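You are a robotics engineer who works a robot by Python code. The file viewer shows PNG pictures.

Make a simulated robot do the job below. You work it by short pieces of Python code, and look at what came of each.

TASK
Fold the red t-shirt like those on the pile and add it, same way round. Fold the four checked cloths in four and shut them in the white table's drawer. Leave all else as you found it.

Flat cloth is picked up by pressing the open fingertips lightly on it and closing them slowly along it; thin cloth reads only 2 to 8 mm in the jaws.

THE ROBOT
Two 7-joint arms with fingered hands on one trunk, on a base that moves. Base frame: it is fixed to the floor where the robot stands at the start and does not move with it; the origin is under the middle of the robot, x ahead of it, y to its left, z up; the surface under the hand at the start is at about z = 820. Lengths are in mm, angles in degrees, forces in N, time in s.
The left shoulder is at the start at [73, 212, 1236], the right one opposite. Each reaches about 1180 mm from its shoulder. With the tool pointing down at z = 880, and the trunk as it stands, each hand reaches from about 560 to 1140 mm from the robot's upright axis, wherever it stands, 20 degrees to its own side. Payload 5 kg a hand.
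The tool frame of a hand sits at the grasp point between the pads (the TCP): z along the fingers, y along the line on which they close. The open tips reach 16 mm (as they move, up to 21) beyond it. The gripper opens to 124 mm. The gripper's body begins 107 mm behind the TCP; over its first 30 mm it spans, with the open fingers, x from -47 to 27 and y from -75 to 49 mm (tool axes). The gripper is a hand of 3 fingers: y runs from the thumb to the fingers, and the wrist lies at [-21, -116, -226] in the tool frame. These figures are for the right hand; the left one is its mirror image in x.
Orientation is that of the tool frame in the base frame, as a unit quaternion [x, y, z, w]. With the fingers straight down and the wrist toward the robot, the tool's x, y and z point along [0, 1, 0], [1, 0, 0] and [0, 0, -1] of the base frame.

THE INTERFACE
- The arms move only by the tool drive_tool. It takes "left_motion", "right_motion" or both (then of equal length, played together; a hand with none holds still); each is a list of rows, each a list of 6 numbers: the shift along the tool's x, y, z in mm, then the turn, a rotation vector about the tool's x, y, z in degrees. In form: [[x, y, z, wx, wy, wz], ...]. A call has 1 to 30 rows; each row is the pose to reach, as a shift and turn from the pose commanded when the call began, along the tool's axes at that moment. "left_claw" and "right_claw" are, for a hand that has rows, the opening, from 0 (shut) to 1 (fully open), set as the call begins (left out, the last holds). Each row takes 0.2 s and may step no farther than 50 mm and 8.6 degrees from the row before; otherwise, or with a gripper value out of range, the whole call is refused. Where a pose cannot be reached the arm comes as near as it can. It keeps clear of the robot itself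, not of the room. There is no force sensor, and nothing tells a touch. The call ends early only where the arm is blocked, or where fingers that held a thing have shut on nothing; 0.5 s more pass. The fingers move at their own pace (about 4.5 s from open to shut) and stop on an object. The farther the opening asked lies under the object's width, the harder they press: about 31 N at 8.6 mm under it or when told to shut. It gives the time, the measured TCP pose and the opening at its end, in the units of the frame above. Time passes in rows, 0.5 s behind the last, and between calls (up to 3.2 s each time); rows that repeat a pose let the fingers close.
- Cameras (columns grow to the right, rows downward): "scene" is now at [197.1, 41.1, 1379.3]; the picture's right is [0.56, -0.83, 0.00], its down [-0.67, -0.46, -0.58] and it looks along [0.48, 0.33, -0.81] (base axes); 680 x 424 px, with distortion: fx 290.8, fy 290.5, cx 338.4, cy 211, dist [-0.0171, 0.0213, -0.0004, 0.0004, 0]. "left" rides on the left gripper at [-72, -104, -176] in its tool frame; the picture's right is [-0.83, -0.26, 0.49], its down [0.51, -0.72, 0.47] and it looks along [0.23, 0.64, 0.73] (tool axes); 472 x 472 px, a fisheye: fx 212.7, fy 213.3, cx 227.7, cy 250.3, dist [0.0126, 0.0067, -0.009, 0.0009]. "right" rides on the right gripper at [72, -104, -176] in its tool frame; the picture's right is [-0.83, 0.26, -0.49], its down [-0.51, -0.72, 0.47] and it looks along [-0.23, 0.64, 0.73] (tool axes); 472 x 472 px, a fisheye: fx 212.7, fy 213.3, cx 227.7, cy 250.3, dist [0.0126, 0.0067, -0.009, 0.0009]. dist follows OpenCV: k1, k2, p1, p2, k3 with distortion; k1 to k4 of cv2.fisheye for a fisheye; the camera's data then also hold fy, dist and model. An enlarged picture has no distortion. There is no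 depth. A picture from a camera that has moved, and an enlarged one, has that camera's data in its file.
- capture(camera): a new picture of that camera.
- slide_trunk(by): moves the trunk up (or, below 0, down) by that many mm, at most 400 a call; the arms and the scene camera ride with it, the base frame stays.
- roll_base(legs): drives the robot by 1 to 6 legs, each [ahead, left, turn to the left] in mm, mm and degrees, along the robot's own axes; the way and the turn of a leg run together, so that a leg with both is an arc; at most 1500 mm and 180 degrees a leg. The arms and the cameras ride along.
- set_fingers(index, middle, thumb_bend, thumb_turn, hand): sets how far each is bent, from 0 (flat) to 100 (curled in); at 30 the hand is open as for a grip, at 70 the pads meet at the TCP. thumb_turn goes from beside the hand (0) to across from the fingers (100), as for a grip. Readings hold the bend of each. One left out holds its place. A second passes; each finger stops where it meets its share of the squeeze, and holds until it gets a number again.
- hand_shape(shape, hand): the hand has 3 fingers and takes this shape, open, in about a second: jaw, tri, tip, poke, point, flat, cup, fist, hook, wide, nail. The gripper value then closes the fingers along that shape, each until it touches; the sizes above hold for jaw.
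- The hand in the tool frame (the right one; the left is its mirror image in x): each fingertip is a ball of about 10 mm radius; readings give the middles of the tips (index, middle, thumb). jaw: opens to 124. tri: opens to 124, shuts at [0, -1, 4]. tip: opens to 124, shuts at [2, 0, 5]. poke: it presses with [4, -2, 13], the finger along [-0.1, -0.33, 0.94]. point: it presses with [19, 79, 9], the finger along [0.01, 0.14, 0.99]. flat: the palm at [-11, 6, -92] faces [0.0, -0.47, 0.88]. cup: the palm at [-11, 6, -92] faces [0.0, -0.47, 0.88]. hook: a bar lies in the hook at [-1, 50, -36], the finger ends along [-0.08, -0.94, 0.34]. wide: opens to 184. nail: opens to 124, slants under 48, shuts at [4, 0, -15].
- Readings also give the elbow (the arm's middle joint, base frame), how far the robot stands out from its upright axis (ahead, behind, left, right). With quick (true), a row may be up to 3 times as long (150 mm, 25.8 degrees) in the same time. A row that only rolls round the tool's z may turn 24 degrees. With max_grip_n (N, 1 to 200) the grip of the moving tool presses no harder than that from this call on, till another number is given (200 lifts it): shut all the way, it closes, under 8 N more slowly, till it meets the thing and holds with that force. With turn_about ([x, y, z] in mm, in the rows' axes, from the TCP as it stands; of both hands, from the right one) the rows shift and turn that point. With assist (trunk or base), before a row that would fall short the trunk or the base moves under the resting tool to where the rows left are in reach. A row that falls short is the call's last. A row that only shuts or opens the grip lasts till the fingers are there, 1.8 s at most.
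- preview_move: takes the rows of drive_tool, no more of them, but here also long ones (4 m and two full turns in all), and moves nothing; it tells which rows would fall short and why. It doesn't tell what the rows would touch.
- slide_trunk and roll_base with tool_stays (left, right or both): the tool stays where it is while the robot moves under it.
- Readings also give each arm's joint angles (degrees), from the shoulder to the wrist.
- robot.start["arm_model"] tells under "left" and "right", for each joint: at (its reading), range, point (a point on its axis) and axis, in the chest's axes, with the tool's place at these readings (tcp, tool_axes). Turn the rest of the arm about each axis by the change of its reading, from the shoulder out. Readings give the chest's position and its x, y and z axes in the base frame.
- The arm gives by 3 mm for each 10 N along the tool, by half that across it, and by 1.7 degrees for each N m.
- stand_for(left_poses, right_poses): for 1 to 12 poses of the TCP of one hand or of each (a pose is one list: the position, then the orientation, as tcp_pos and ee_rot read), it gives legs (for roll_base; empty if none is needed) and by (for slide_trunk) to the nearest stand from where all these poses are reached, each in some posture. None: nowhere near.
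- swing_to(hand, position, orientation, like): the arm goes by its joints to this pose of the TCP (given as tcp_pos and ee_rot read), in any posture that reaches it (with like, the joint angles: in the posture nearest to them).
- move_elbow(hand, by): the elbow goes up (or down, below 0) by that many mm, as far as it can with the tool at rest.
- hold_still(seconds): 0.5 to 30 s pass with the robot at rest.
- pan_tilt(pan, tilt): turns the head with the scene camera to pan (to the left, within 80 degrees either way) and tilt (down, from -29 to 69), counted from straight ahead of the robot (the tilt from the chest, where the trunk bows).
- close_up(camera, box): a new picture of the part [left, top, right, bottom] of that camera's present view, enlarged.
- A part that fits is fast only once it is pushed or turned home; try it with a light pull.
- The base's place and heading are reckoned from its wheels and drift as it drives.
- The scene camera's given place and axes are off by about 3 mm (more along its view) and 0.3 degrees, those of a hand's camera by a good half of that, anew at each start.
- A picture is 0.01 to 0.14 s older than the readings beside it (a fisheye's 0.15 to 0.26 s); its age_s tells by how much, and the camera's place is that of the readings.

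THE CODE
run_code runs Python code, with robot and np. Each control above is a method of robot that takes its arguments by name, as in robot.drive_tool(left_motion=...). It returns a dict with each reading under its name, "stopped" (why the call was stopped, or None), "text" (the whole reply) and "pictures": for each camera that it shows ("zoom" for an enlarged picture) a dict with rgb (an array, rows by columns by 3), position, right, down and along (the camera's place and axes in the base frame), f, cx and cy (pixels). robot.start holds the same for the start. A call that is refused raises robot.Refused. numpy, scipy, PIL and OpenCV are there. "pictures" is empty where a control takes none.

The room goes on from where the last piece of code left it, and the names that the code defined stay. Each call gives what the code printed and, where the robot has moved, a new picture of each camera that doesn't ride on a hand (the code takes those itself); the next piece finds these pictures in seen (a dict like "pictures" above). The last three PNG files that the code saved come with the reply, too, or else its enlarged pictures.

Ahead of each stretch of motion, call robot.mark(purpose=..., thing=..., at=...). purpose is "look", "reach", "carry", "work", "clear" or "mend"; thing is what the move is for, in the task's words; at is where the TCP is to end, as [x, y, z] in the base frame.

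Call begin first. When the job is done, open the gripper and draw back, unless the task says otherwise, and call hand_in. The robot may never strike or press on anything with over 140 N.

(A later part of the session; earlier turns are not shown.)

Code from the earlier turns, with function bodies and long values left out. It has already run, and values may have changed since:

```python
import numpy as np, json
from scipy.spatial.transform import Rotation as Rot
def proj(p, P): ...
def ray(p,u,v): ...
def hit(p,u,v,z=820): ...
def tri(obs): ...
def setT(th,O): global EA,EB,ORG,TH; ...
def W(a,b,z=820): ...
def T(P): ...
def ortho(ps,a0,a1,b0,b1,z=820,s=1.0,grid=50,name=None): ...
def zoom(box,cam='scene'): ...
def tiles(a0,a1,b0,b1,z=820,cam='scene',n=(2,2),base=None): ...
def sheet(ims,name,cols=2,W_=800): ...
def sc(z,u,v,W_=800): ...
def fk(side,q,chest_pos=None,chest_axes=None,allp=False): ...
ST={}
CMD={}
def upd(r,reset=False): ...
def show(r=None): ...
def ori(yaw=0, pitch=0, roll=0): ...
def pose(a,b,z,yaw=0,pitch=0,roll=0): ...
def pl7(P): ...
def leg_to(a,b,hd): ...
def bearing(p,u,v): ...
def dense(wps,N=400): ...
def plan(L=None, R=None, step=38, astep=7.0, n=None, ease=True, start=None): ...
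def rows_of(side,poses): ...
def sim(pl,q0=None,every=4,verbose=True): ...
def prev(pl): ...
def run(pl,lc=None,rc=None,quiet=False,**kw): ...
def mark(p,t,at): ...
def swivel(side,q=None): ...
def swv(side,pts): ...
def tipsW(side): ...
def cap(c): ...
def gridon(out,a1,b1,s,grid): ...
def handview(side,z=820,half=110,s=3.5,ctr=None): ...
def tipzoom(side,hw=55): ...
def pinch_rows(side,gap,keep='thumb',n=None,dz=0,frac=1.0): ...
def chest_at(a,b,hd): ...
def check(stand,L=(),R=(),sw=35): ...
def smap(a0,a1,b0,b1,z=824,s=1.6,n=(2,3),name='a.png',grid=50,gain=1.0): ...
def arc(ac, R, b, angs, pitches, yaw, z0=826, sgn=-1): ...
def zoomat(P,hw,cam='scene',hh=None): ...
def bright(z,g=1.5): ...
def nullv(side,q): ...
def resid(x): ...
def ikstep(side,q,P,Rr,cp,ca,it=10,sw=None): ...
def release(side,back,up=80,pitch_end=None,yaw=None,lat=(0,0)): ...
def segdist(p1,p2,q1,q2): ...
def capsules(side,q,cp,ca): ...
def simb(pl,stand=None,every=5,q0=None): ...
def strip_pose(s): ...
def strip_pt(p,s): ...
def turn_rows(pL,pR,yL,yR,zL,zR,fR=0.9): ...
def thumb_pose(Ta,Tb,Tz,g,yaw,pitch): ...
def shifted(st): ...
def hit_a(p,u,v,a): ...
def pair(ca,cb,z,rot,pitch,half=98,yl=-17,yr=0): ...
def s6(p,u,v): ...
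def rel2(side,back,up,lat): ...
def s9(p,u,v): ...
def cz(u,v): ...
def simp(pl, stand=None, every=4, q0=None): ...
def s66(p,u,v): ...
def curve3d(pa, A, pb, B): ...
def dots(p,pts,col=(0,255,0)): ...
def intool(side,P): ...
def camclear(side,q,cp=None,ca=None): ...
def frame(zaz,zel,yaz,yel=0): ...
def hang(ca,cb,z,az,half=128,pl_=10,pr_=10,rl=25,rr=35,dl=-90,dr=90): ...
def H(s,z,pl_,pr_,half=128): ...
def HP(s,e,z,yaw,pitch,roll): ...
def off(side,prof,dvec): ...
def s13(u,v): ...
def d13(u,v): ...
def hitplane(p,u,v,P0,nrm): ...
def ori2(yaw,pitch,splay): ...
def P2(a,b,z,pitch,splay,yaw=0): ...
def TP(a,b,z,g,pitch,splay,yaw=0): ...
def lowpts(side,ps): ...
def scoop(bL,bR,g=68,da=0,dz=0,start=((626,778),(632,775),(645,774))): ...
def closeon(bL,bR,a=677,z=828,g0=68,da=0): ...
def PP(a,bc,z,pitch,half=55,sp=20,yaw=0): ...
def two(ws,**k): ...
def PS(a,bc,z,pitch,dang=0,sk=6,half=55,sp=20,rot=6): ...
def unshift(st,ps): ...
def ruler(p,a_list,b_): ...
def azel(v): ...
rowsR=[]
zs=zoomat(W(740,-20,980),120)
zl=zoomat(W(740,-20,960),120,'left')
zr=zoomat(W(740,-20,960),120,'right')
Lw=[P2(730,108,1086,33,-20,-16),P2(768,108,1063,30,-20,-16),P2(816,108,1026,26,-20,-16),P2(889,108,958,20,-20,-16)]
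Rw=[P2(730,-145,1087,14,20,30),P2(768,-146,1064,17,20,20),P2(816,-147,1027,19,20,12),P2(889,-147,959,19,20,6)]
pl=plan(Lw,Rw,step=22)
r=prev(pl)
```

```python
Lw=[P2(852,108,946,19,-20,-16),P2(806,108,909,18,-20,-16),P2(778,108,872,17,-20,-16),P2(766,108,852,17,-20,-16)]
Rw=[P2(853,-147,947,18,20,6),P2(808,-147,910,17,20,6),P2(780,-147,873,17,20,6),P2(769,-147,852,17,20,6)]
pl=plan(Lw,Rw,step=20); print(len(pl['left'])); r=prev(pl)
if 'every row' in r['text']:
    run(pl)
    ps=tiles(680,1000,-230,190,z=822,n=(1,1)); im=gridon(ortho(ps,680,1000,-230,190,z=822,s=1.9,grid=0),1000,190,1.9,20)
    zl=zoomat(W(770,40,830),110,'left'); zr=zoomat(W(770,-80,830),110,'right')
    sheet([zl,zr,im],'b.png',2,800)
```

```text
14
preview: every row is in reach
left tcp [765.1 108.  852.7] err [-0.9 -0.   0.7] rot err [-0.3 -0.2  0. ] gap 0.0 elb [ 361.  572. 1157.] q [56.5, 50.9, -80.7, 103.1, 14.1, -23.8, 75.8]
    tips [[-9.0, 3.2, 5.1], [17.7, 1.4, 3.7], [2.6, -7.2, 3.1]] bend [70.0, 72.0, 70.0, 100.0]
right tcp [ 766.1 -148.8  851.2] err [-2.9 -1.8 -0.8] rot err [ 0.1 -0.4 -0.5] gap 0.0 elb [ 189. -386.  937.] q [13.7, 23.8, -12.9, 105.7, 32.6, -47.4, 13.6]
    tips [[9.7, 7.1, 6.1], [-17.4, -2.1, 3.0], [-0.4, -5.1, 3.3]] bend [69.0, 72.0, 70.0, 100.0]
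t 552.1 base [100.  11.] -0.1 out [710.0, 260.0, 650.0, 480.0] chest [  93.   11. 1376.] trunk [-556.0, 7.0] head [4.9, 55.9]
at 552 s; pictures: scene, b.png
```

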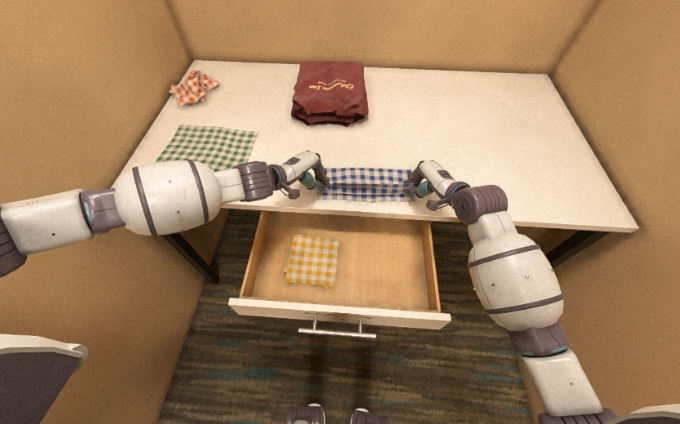

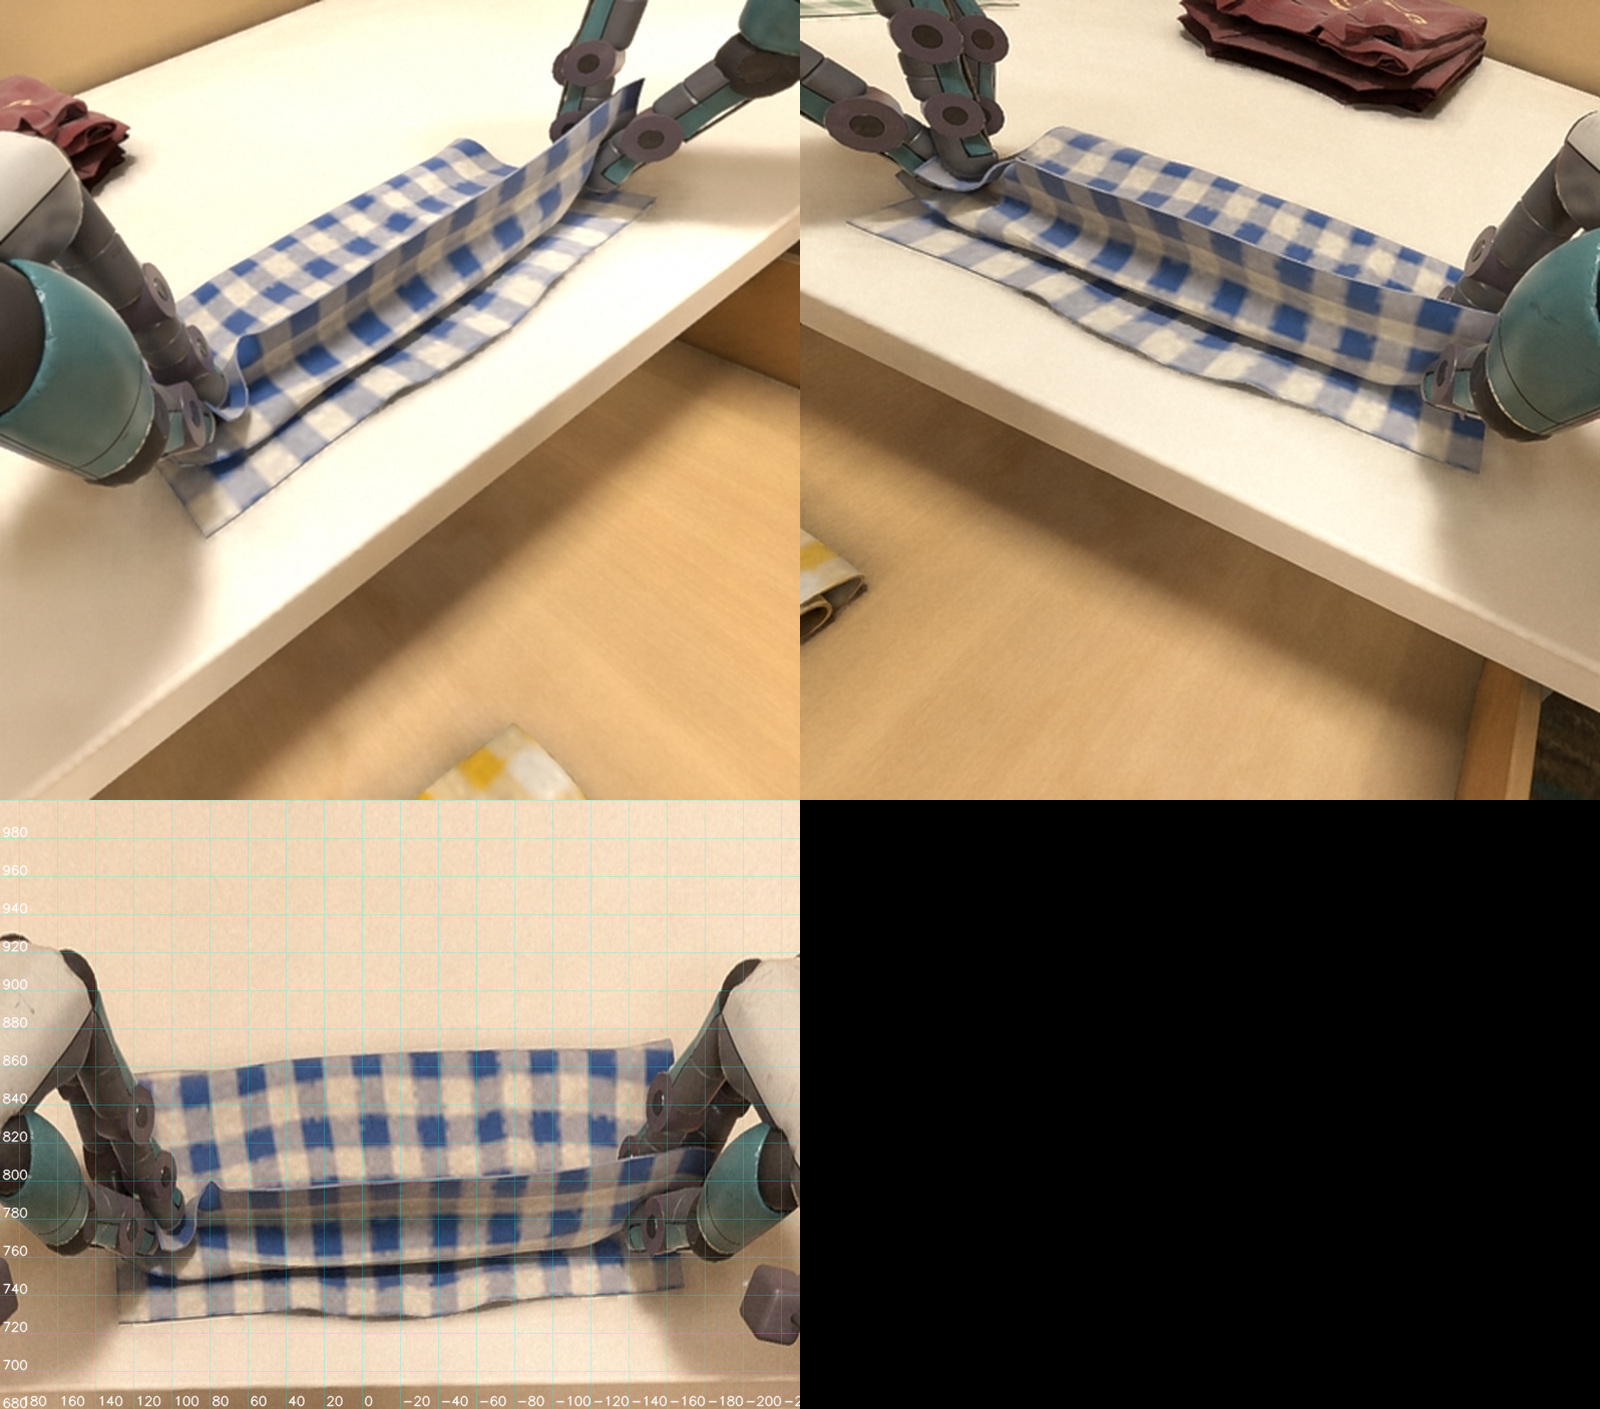

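```python
pts=[(785,888),(830,922),(880,938),(853,922),(816,886),(795,853)]
Lw=[P2(a,108,z,17,-20,-16) for a,z in pts]; Rw=[P2(a+4,-147,z+2,17,20,6) for a,z in pts]
pl=plan(Lw,Rw,step=20); print(len(pl['left'])); mark('work','blue checked cloth',Rw[-1]); run(pl)
ps=tiles(680,1000,-230,190,z=822,n=(1,1)); im=gridon(ortho(ps,680,1000,-230,190,z=822,s=1.9,grid=0),1000,190,1.9,20)
zl=zoomat(W(790,40,830),110,'left'); zr=zoomat(W(790,-80,830),110,'right')
sheet([zl,zr,im],'b.png',2,800)
```

```text
28
left tcp [793.9 107.3 853.9] err [-1.1 -0.7  0.9] rot err [-0.3 -0.2  0.1] gap 0.0 elb [ 378.  561. 1159.] q [59.0, 49.1, -81.4, 99.4, 18.3, -22.3, 72.6]
    tips [[-9.0, 3.2, 5.1], [17.7, 1.4, 3.7], [2.6, -7.2, 3.1]] bend [70.0, 72.0, 70.0, 100.0]
right tcp [ 796.7 -148.7  855.4] err [-2.3 -1.7  0.4] rot err [ 0.1 -0.4 -0.6] gap 0.0 elb [ 218. -384.  941.] q [17.7, 23.5, -14.0, 102.1, 33.6, -47.4, 13.2]
    tips [[9.7, 7.1, 6.1], [-17.4, -2.1, 3.0], [-0.4, -5.1, 3.3]] bend [69.0, 72.0, 70.0, 100.0]
t 558.2 base [100.  11.] -0.1 out [740.0, 260.0, 640.0, 480.0] chest [  94.   11. 1375.] trunk [-556.0, 7.0] head [4.9, 55.9]
at 558 s; pictures: scene, b.png
```

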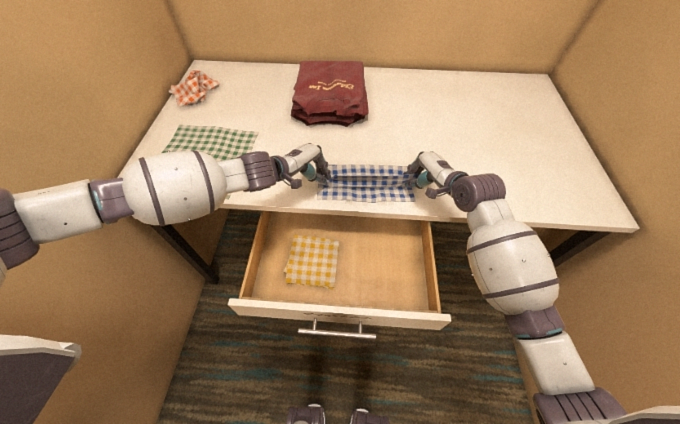

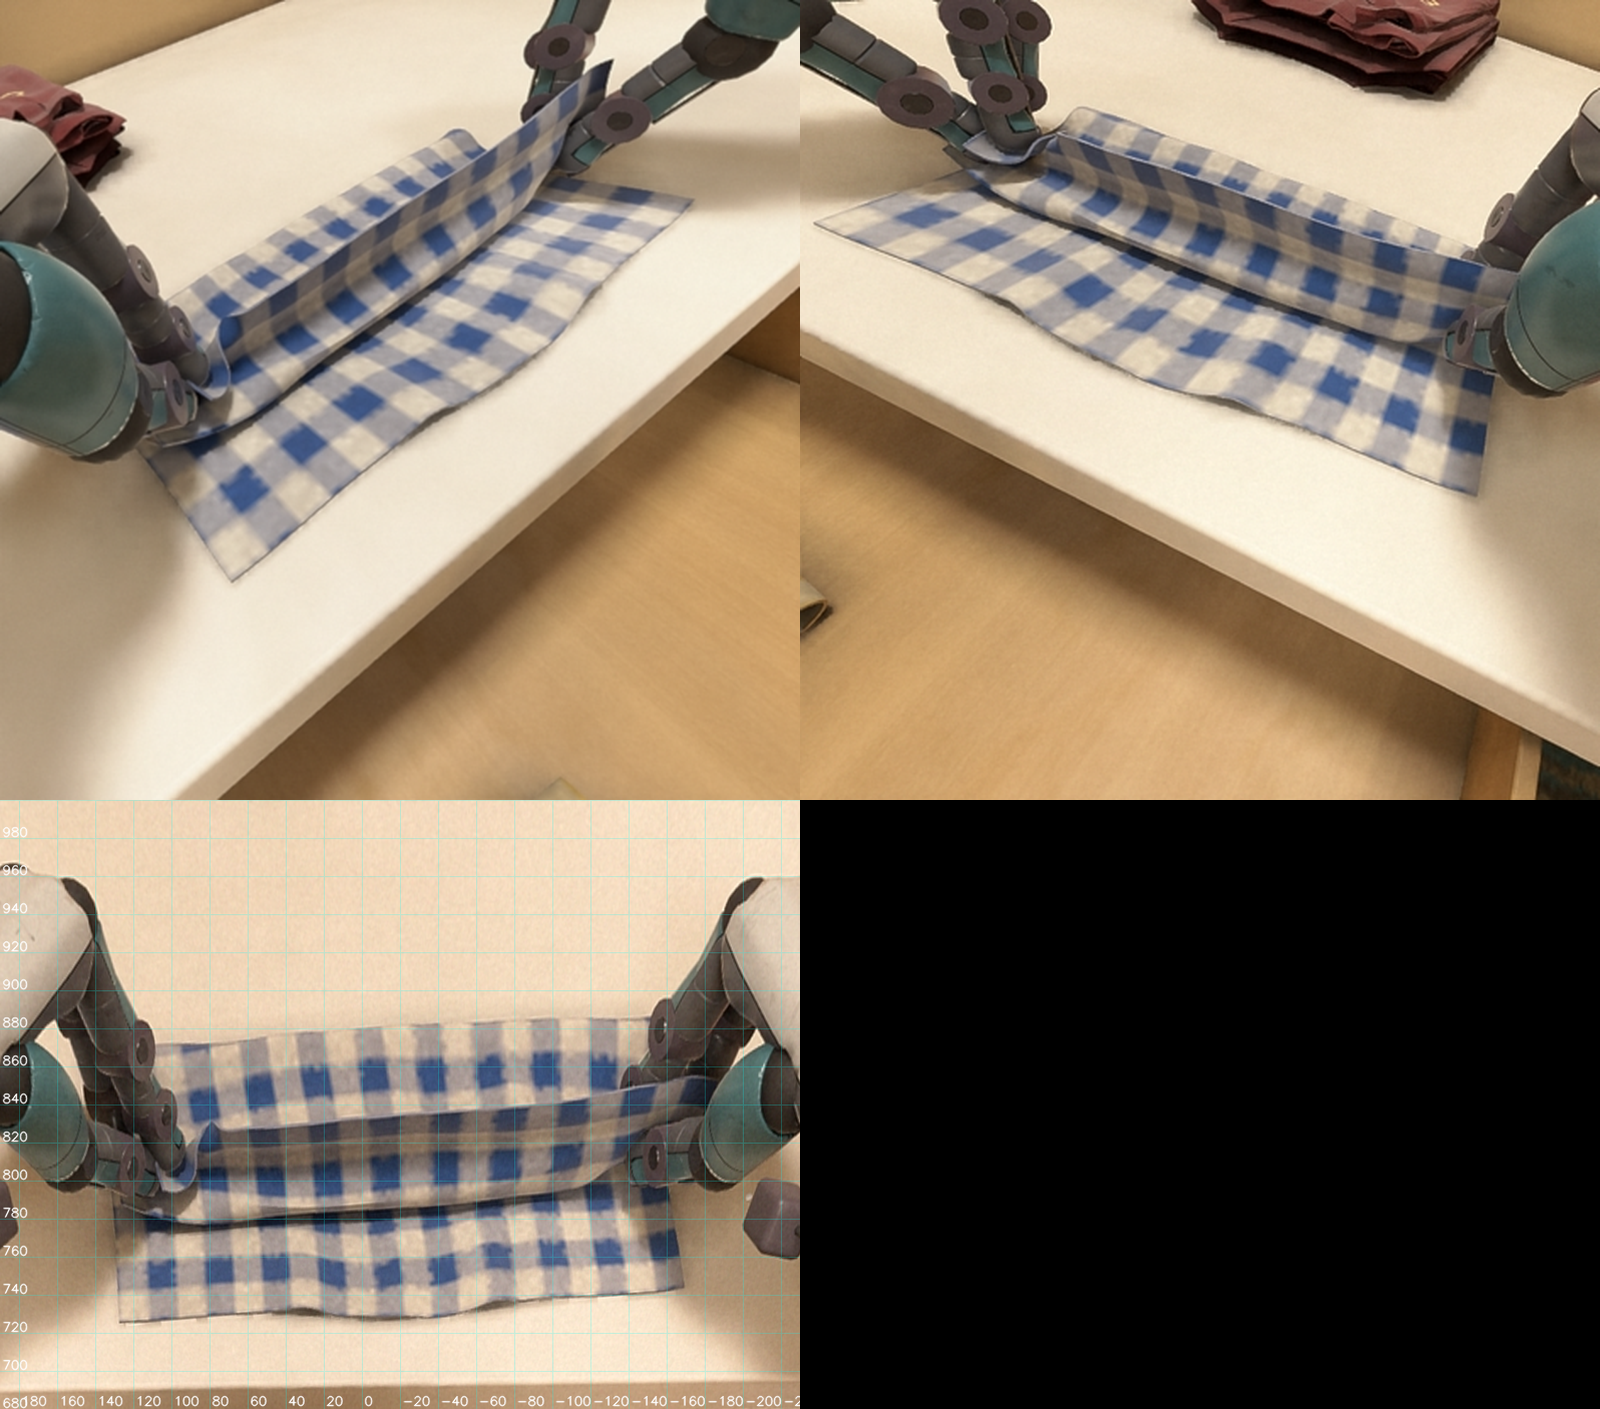

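```python
prof=[(3,1,0),(8,2,0),(15,3,2),(23,5,6),(30,9,14),(34,18,24),(35,36,30)]
def rel(side,prof):
    p,Rr=CMD[side]; sg=1 if side=='left' else -1
    return [(p+W(-h,sg*o,u),Rr) for h,u,o in prof]
Lr=rel('left',prof); Rr_=rel('right',prof); st={'left':Lr[-1],'right':Rr_[-1]}
Lw=[P2(735,175,935,28,-20,-10),P2(670,205,945,44,-18,-4)]
Rw=[P2(770,-150,930,12,12,0),pose(795,-50,915,-10,3)]
p2=plan(Lw,Rw,start=st,step=32)
pl={'left':Lr+p2['left'],'right':Rr_+p2['right']}; r=prev(pl); simp(pl); print(len(pl['left']))
if 'every row' in r['text']:
    mark('clear','blue checked cloth',Rw[-1]); run(pl,lc=0.55,rc=0.55)
    ps=tiles(680,1000,-230,190,z=823,n=(1,1)); im=gridon(ortho(ps,680,1000,-230,190,z=823,s=1.9,grid=0),1000,190,1.9,20)
    i2,_=handview('right',z=823,half=200,s=2,ctr=(800,-20))
    zl=zoomat(W(790,40,830),90,'left')
    sheet([zl,i2,im],'b.png',2,800)
```

```text
preview: every row is in reach
left plain: elbow end [ 148.  622. 1109.] b range 562.0 629.0 z min 1109.0 q [ 11.  59. -40. 124. -47. -31. 108.] e 0.0
right plain: elbow end [ 322. -253.  943.] b range -414.0 -253.0 z min 936.0 q [ 31.   8. -26. 105.  -6. -88.  36.] e 0.0
15
left tcp [668.4 204.9 945.9] err [-1.6 -0.1  0.9] rot err [-0.1 -0.2  0.1] gap 68.0 elb [ 151.  624. 1114.] q [11.0, 59.9, -41.0, 123.7, -48.3, -30.9, 109.7]
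    tips [[-9.3, 44.6, 5.6], [15.4, 43.9, 5.2], [0.3, -45.0, 3.1]] bend [48.0, 48.0, 48.0, 100.0]
right tcp [792.  -52.3 915. ] err [-3.  -2.3  0. ] rot err [-0.2 -0.2 -0.1] gap 67.3 elb [ 332. -284.  954.] q [32.3, 12.1, -30.4, 105.1, -3.5, -88.8, 40.1]
    tips [[8.2, 43.7, 5.1], [-15.5, 43.6, 4.8], [0.5, -45.7, 3.4]] bend [48.0, 48.0, 49.0, 100.0]
t 561.9 base [100.  11.] -0.1 out [770.0, 260.0, 710.0, 380.0] chest [  94.   10. 1376.] trunk [-556.0, 7.0] head [4.9, 55.9]
at 562 s; pictures: scene, b.png
```

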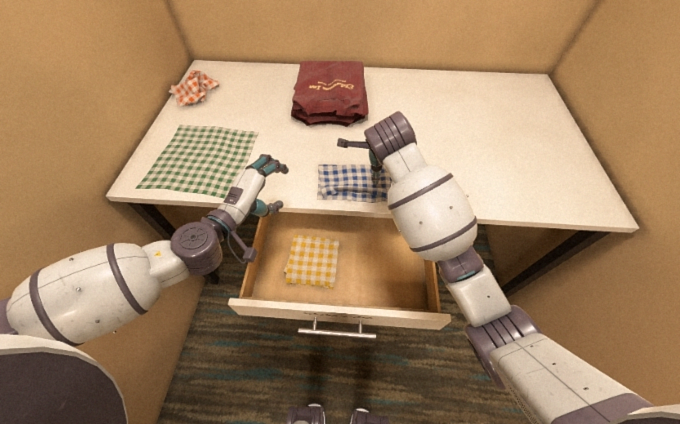

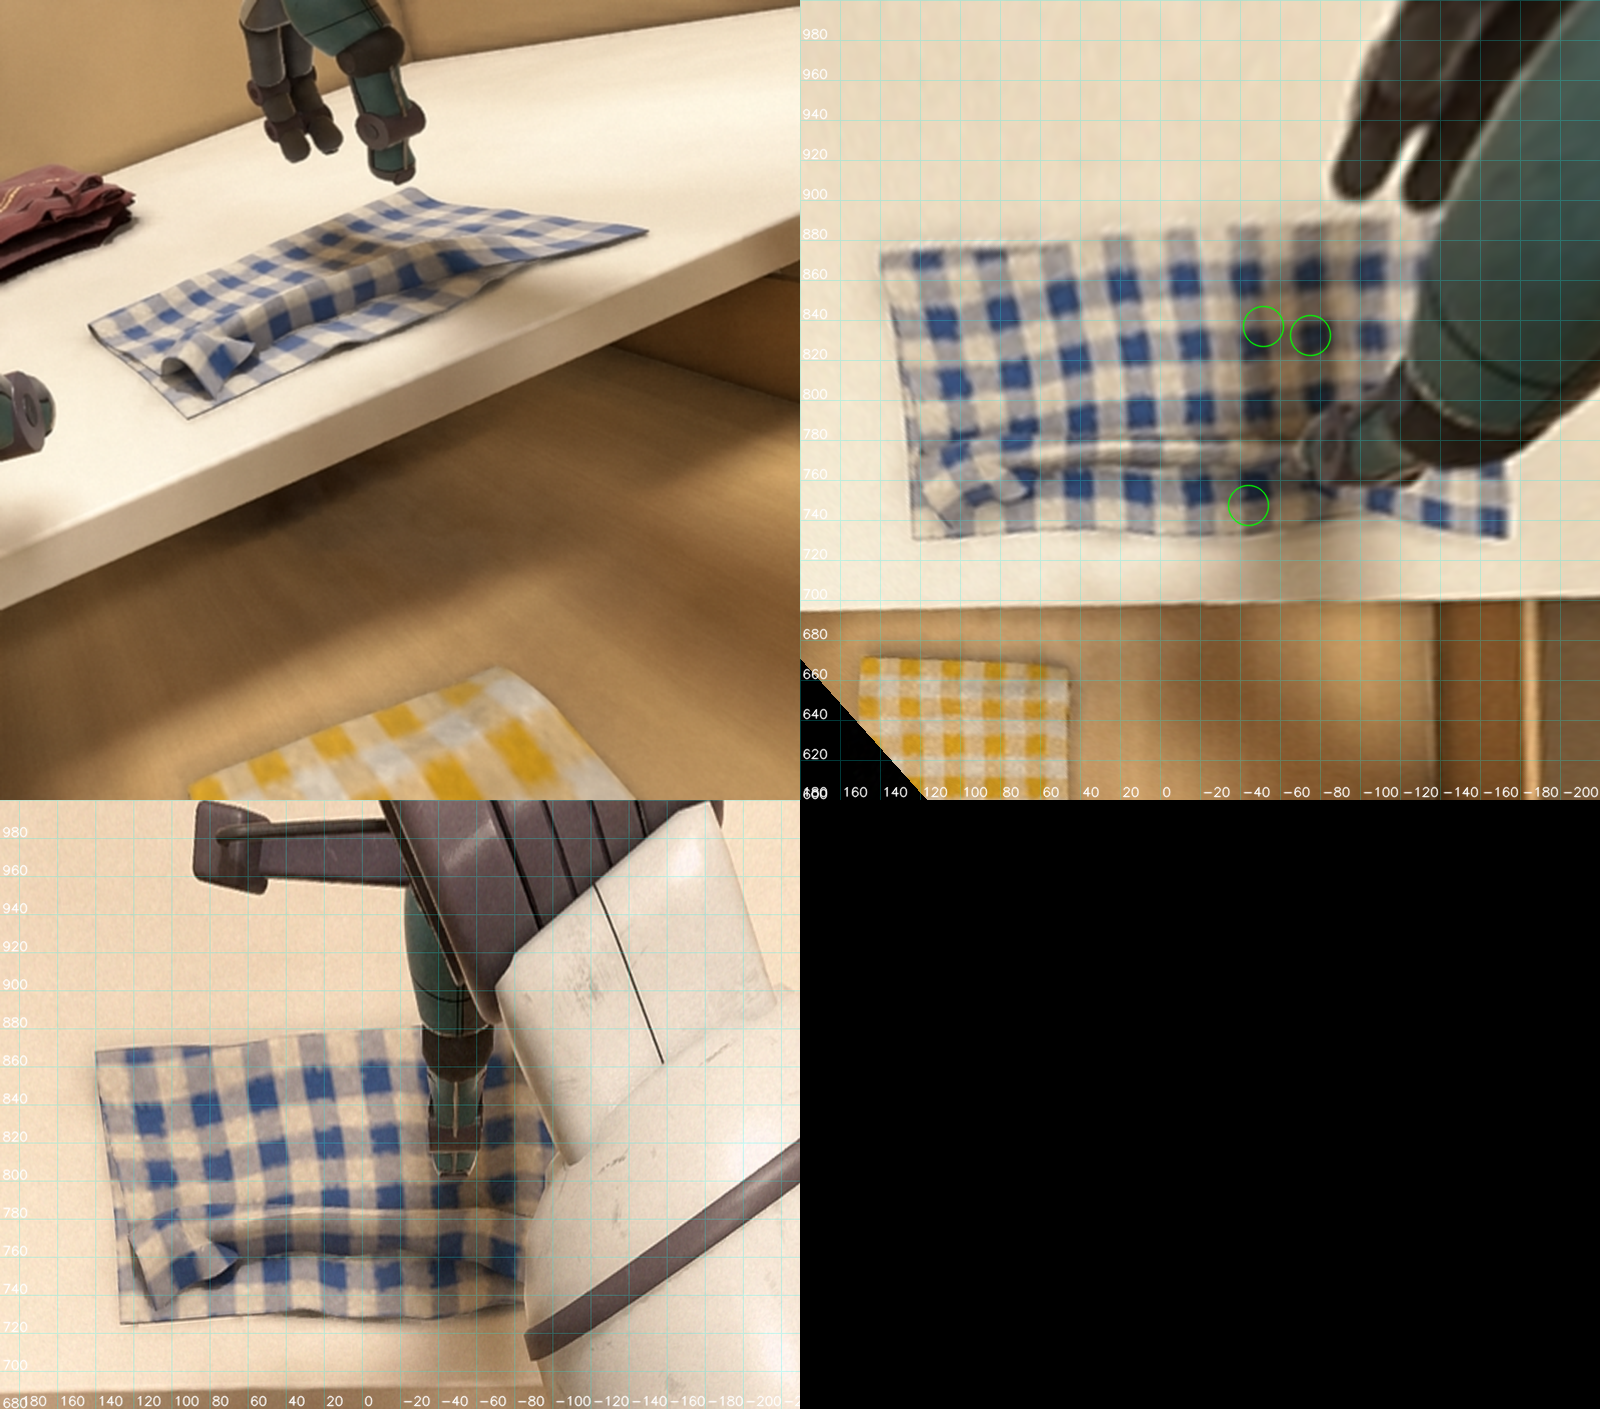

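```python
CMD['right']=(np.array(ST['right_tcp_pos'])+W(1.3,0,-0.7),CMD['right'][1])
p1=plan(R=[pose(802,-32,895,35,2),pose(808,-20,858,74,1.5)],step=30,astep=8.2)
dn=[pose(808,-20,z,76,1.5) for z in (848,842,838.5,837.3)]
st={'right':dn[-1]}
p2=plan(R=[pose(828,-30,837.3,50,1.5),pose(840,-45,837.3,15,1.5),pose(834,-54,837.3,-13,1.5),pose(816,-55,837.3,-16.6,1.5)],start=st,step=14,astep=6)
pl={'right':p1['right']+dn}; full={'right':pl['right']+p2['right']}; print(len(pl['right']),len(p2['right']))
r=prev(full); q=simp(pl); print(camclear('right',q['right'])); simp(full)
if 'every row' in r['text']:
    mark('reach','blue checked cloth',dn[-1]); run(pl,quiet=True)
    mark('work','blue checked cloth',p2['right'][-1]); run(p2)
    ps=tiles(620,1020,-260,160,z=823,n=(1,1)); im=gridon(ortho(ps,620,1020,-260,160,z=823,s=1.9,grid=0),1020,160,1.9,20)
    i2,_=handview('right',z=823,half=200,s=2,ctr=(820,-50))
    zl=zoomat(W(790,-50,830),80,'left')
    sheet([zl,i2,im],'b.png',2,800)
```

```text
20 25
preview: every row is in reach
right plain: elbow end [ 412. -356. 1030.] b range -371.0 -288.0 z min 955.0 q [ 46.  22. -40.  79.  66. -70. -47.] e 0.0
(86, 63)
right plain: elbow end [ 324. -258.  945.] b range -371.0 -258.0 z min 945.0 q [ 31.   9. -30.  94.  -9. -83.  46.] e 0.0
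left tcp [668.2 205.3 945.8] err [-1.8  0.3  0.8] rot err [-0.1 -0.2  0.1] gap 68.0 elb [ 151.  624. 1114.] q [11.0, 59.9, -41.0, 123.6, -48.3, -30.9, 109.7]
    tips [[-9.3, 44.6, 5.6], [15.4, 43.9, 5.2], [0.3, -45.0, 3.1]] bend [48.0, 48.0, 48.0, 100.0]
right tcp [815.4 -53.6 840.1] err [-0.6  1.4  2.8] rot err [ 0.3 -0.1 -0.2] gap 68.0 elb [ 343. -290.  961.] q [34.1, 13.2, -35.3, 94.5, -4.3, -83.8, 50.8]
    tips [[8.2, 43.7, 5.1], [-15.5, 43.6, 4.8], [0.7, -45.6, 3.5]] bend [48.0, 48.0, 48.0, 99.0]
t 571.7 base [100.  11.] -0.1 out [790.0, 260.0, 710.0, 390.0] chest [  93.   11. 1376.] trunk [-556.0, 7.0] head [4.9, 55.9]
at 572 s; pictures: scene, b.png
```

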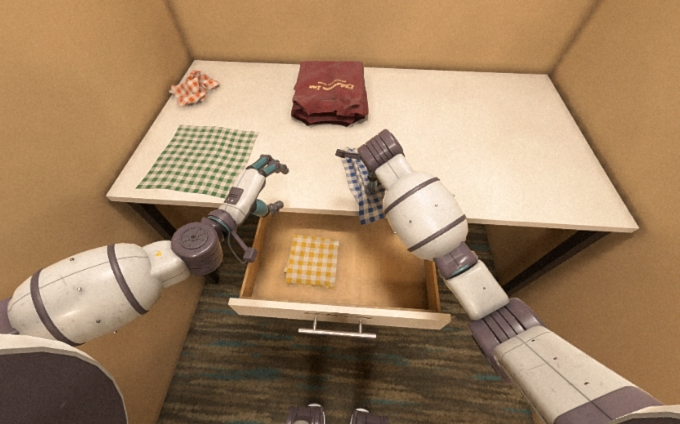

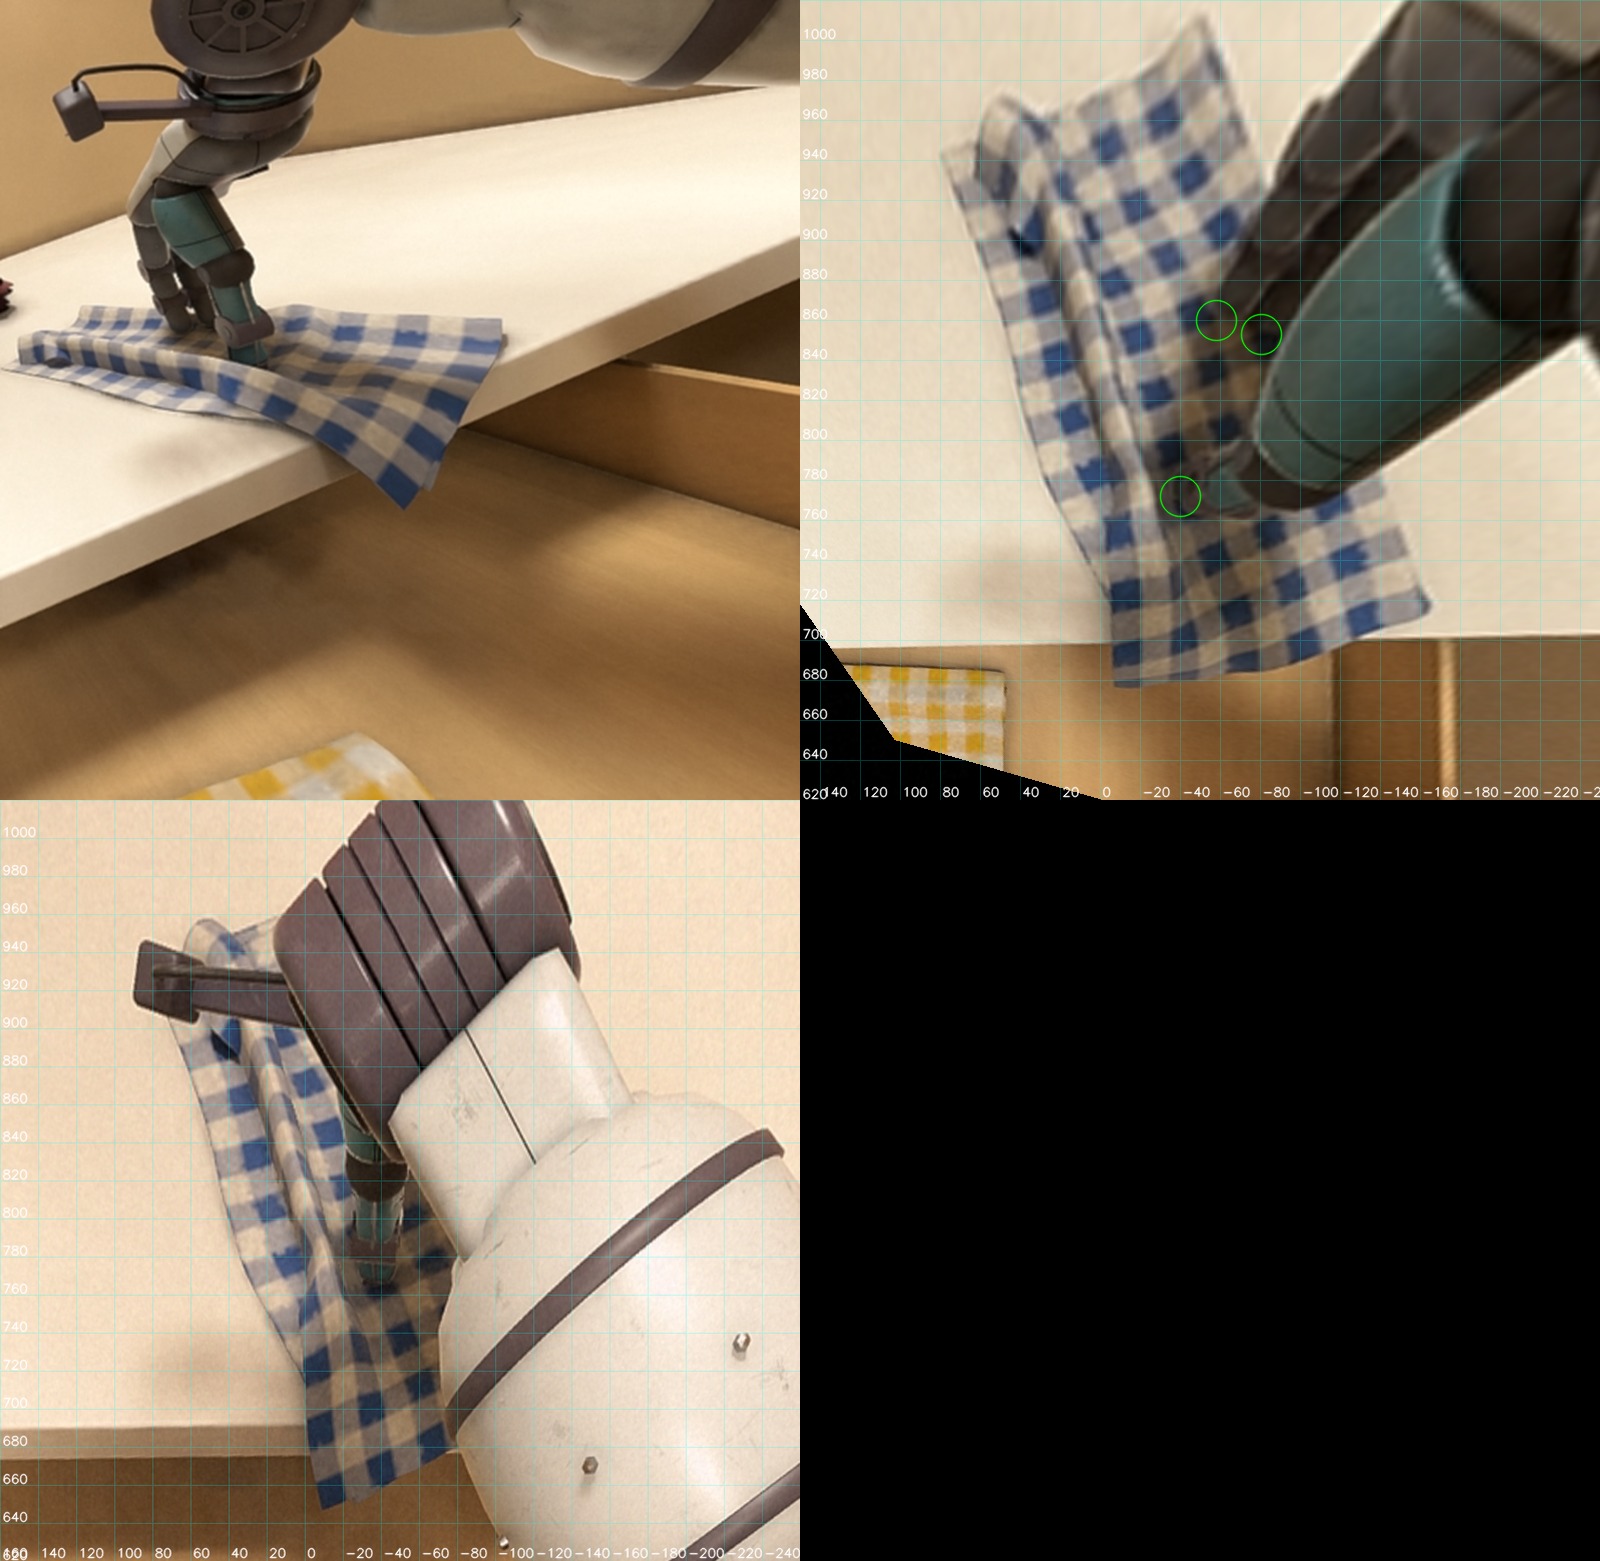

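```python
p2=plan(R=[pose(803,-68,837.3,-31,1),pose(790,-80,837.3,-45,1)],step=10,astep=5)
r=prev(p2); q=simp(p2); print(camclear('right',q['right']),len(p2['right']),lowpts('right',p2['right'][-1]))
```

```text
preview: every row is in reach
right plain: elbow end [ 330. -242.  947.] b range -288.0 -242.0 z min 947.0 q [ 32.   7. -32.  94. -19. -99.  70.] e 0.0
(106, 0) 9 {'wrist': array([ 690.,  -10., 1061.]), 'cam': array([ 765.,   47., 1011.]), 'body': array([734., -38., 943.])}
at 572 s; pictures: scene
```

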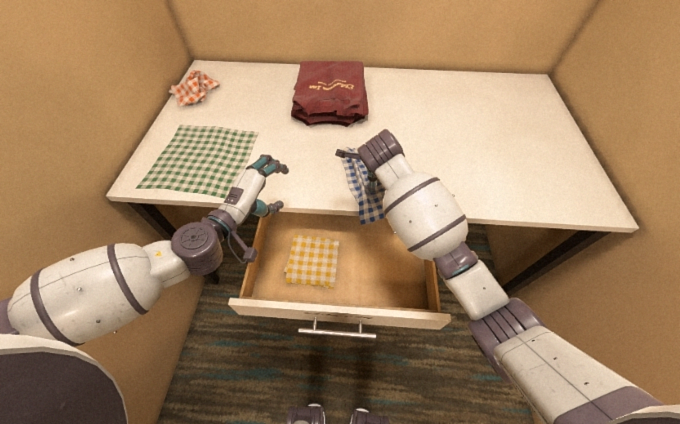

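```python
run(p2)
i2,_=handview('right',z=823,half=200,s=2,ctr=(820,-50))
ps=tiles(620,1020,-260,160,z=823,n=(1,1)); im=gridon(ortho(ps,620,1020,-260,160,z=823,s=1.9,grid=0),1020,160,1.9,20)
zl=zoomat(W(740,-50,830),60,'left')
sheet([zl,i2,im],'b.png',2,800)
```

```text
left tcp [668.4 205.1 945.9] err [-1.6  0.1  0.9] rot err [-0.1 -0.2  0.1] gap 68.0 elb [ 151.  624. 1114.] q [11.1, 59.9, -41.0, 123.7, -48.3, -30.9, 109.7]
    tips [[-9.3, 44.6, 5.6], [15.4, 43.9, 5.2], [0.3, -45.0, 3.1]] bend [48.0, 48.0, 48.0, 100.0]
right tcp [788.5 -79.  839.3] err [-1.5  1.   2. ] rot err [ 0.4 -0.1 -0.2] gap 68.4 elb [ 340. -259.  954.] q [33.3, 9.4, -34.6, 93.9, -15.5, -100.0, 72.1]
    tips [[8.2, 43.7, 5.1], [-15.5, 43.6, 4.8], [0.0, -45.4, 4.0]] bend [48.0, 48.0, 48.0, 100.0]
t 574.0 base [100.  11.] -0.1 out [750.0, 260.0, 710.0, 360.0] chest [  93.   11. 1376.] trunk [-556.0, 7.0] head [4.9, 55.9]
at 574 s; pictures: scene, b.png
```

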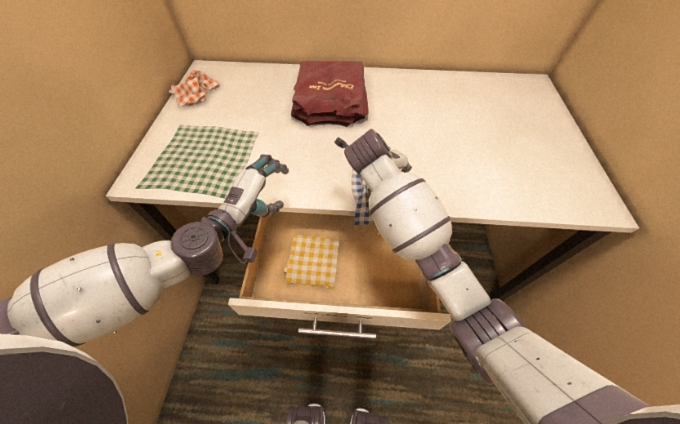

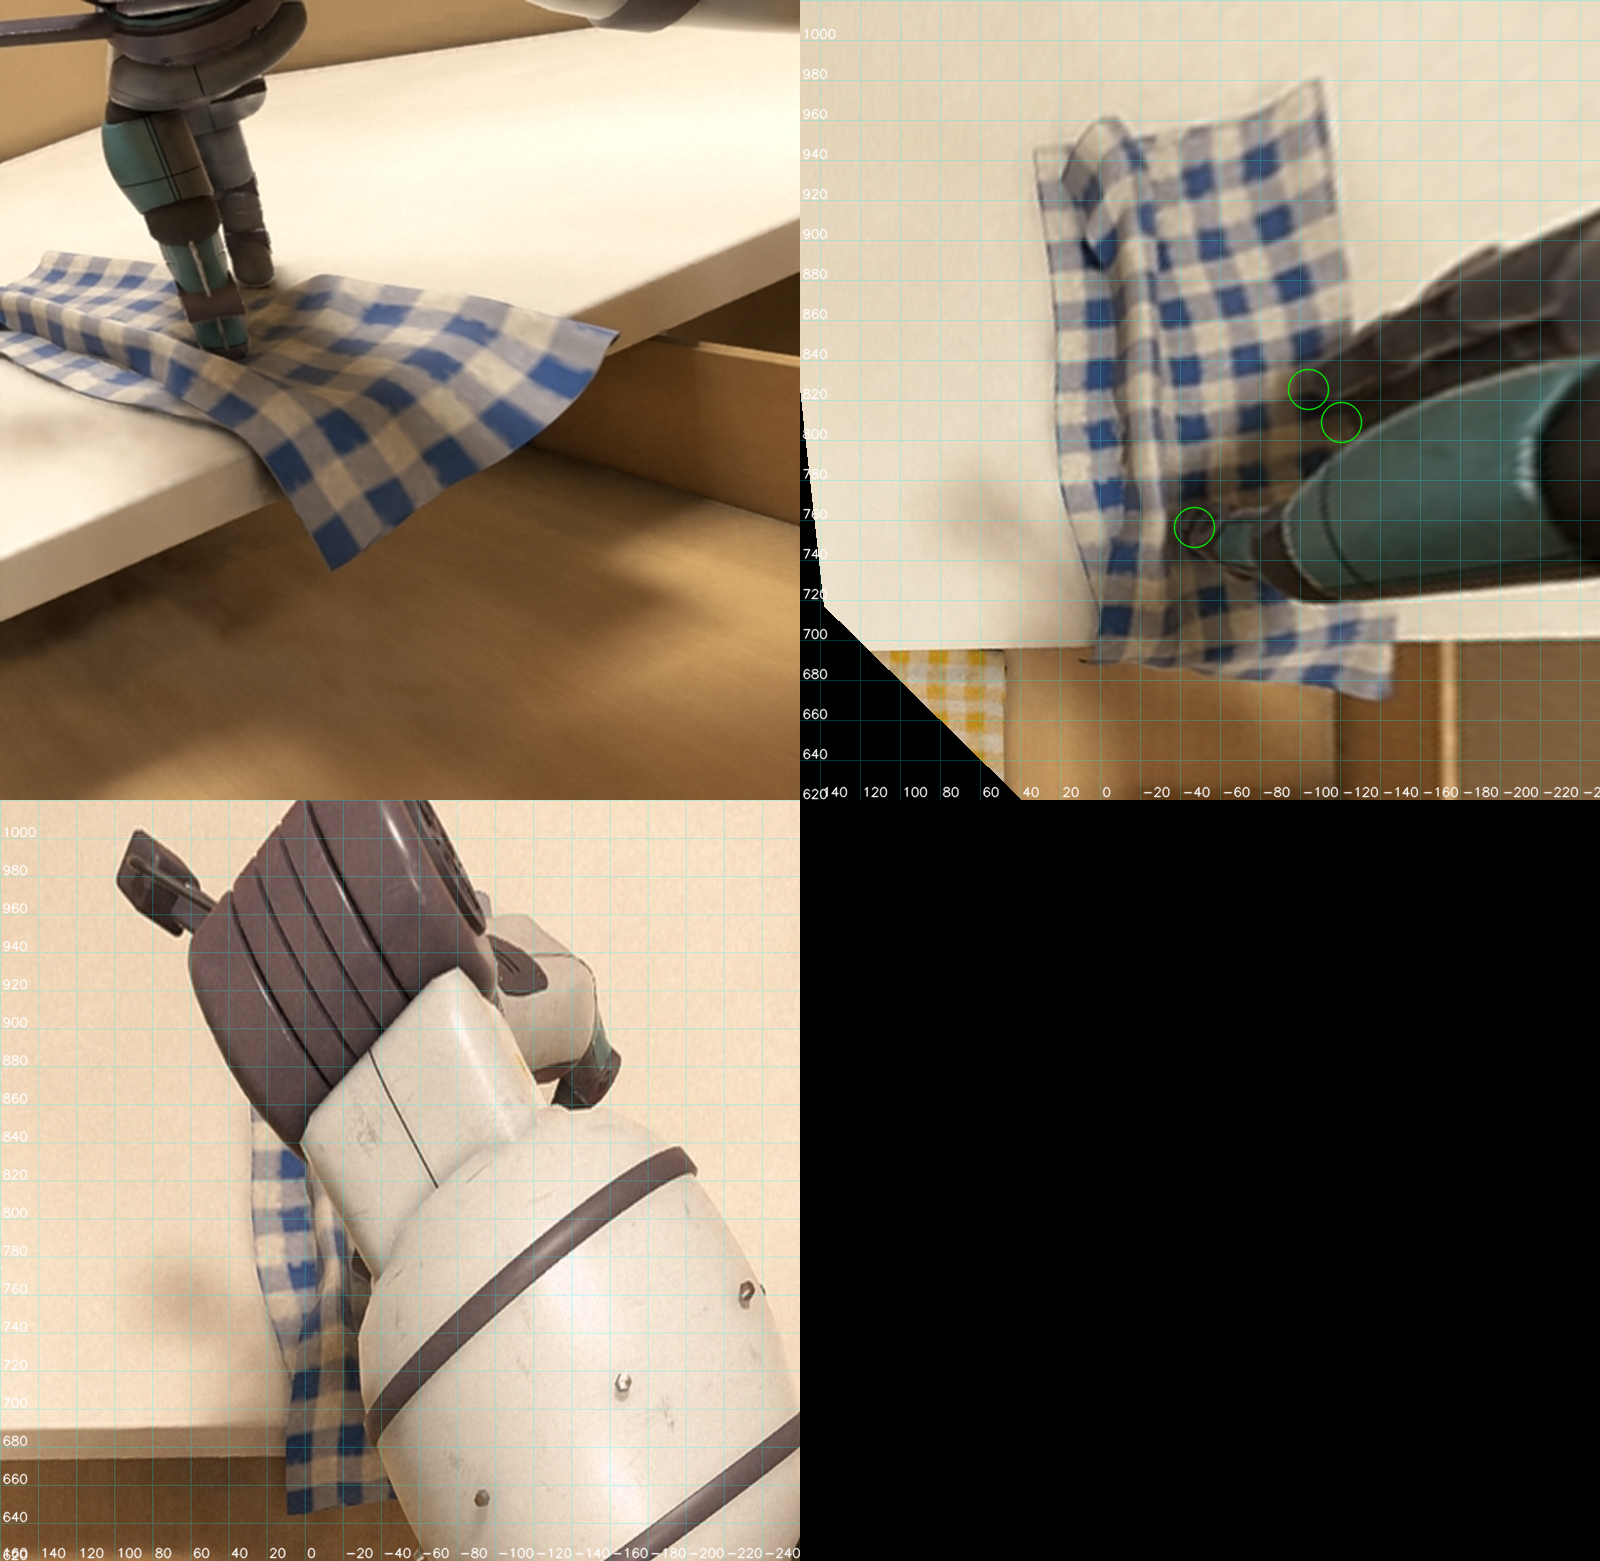

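```python
p2=plan(R=[pose(794,-95,837.3,-54,1)],n=5)
r=prev(p2); run(p2,quiet=True)
up=off('right',[(0,6),(0,18),(0,40)],(0,0))
st={'left':CMD['left'],'right':up[-1]}
Lw=[P2(655,130,925,46,-19,-2),TP(625,30,850,68,47,-20),TP(622,-12,792,68,50,-20)]
Rw=[pose(740,-120,925,-28,16),TP(640,-130,868,68,40,12,-6),TP(622,-128,792,68,50,20)]
p3=plan(Lw,Rw,start=st,step=34,astep=7.5)
pl={'left':[CMD['left']]*3+p3['left'],'right':up+p3['right']}; print(len(pl['left']))
r=prev(pl); simp(pl); simb(pl,every=0)
print([round(np.linalg.norm((a[0]+a[1].apply([-72,-104,-176]))-(b[0]+b[1].apply([72,-104,-176])))) for a,b in zip(pl['left'],pl['right'])])
print([T(w[0]+w[1].apply([0,-44,3])).round()[[0,2]].tolist() for w in pl['right']])
```

```text
preview: every row is in reach
21
preview: every row is in reach
left plain: elbow end [152. 434. 944.] b range 434.0 624.0 z min 944.0 q [ 11.  30. -53. 107. -75. -38. 109.] e 0.0
right plain: elbow end [  75. -483.  987.] b range -511.0 -244.0 z min 956.0 q [ -2.  38. -33. 110. -86. -25. 127.] e 0.0
arms apart 42 max ik err 0.0 b range -481 545
[369, 369, 371, 361, 350, 337, 320, 300, 275, 247, 216, 185, 157, 135, 120, 113, 109, 106, 104, 103, 103]
[[768.0, 840.0], [768.0, 852.0], [768.0, 874.0], [763.0, 878.0], [757.0, 884.0], [750.0, 890.0], [742.0, 897.0], [731.0, 904.0], [719.0, 909.0], [706.0, 910.0], [692.0, 907.0], [678.0, 901.0], [665.0, 893.0], [654.0, 883.0], [644.0, 874.0], [638.0, 864.0], [632.0, 848.0], [629.0, 831.0], [626.0, 816.0], [624.0, 803.0], [622.0, 792.0]]
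at 576 s; pictures: scene
```

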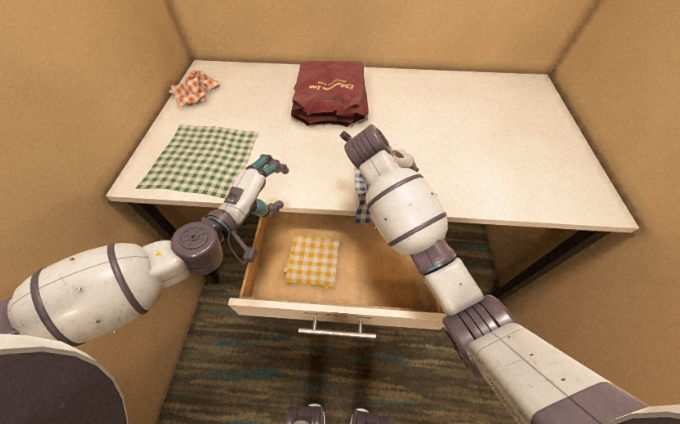

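```python
i2,_=handview('right',z=823,half=200,s=2,ctr=(820,-50))
zl=zoomat(W(700,-60,815),45,'left')
sheet([zl,i2],'b.png',2,800)
```

```text
at 576 s; pictures: b.png
```

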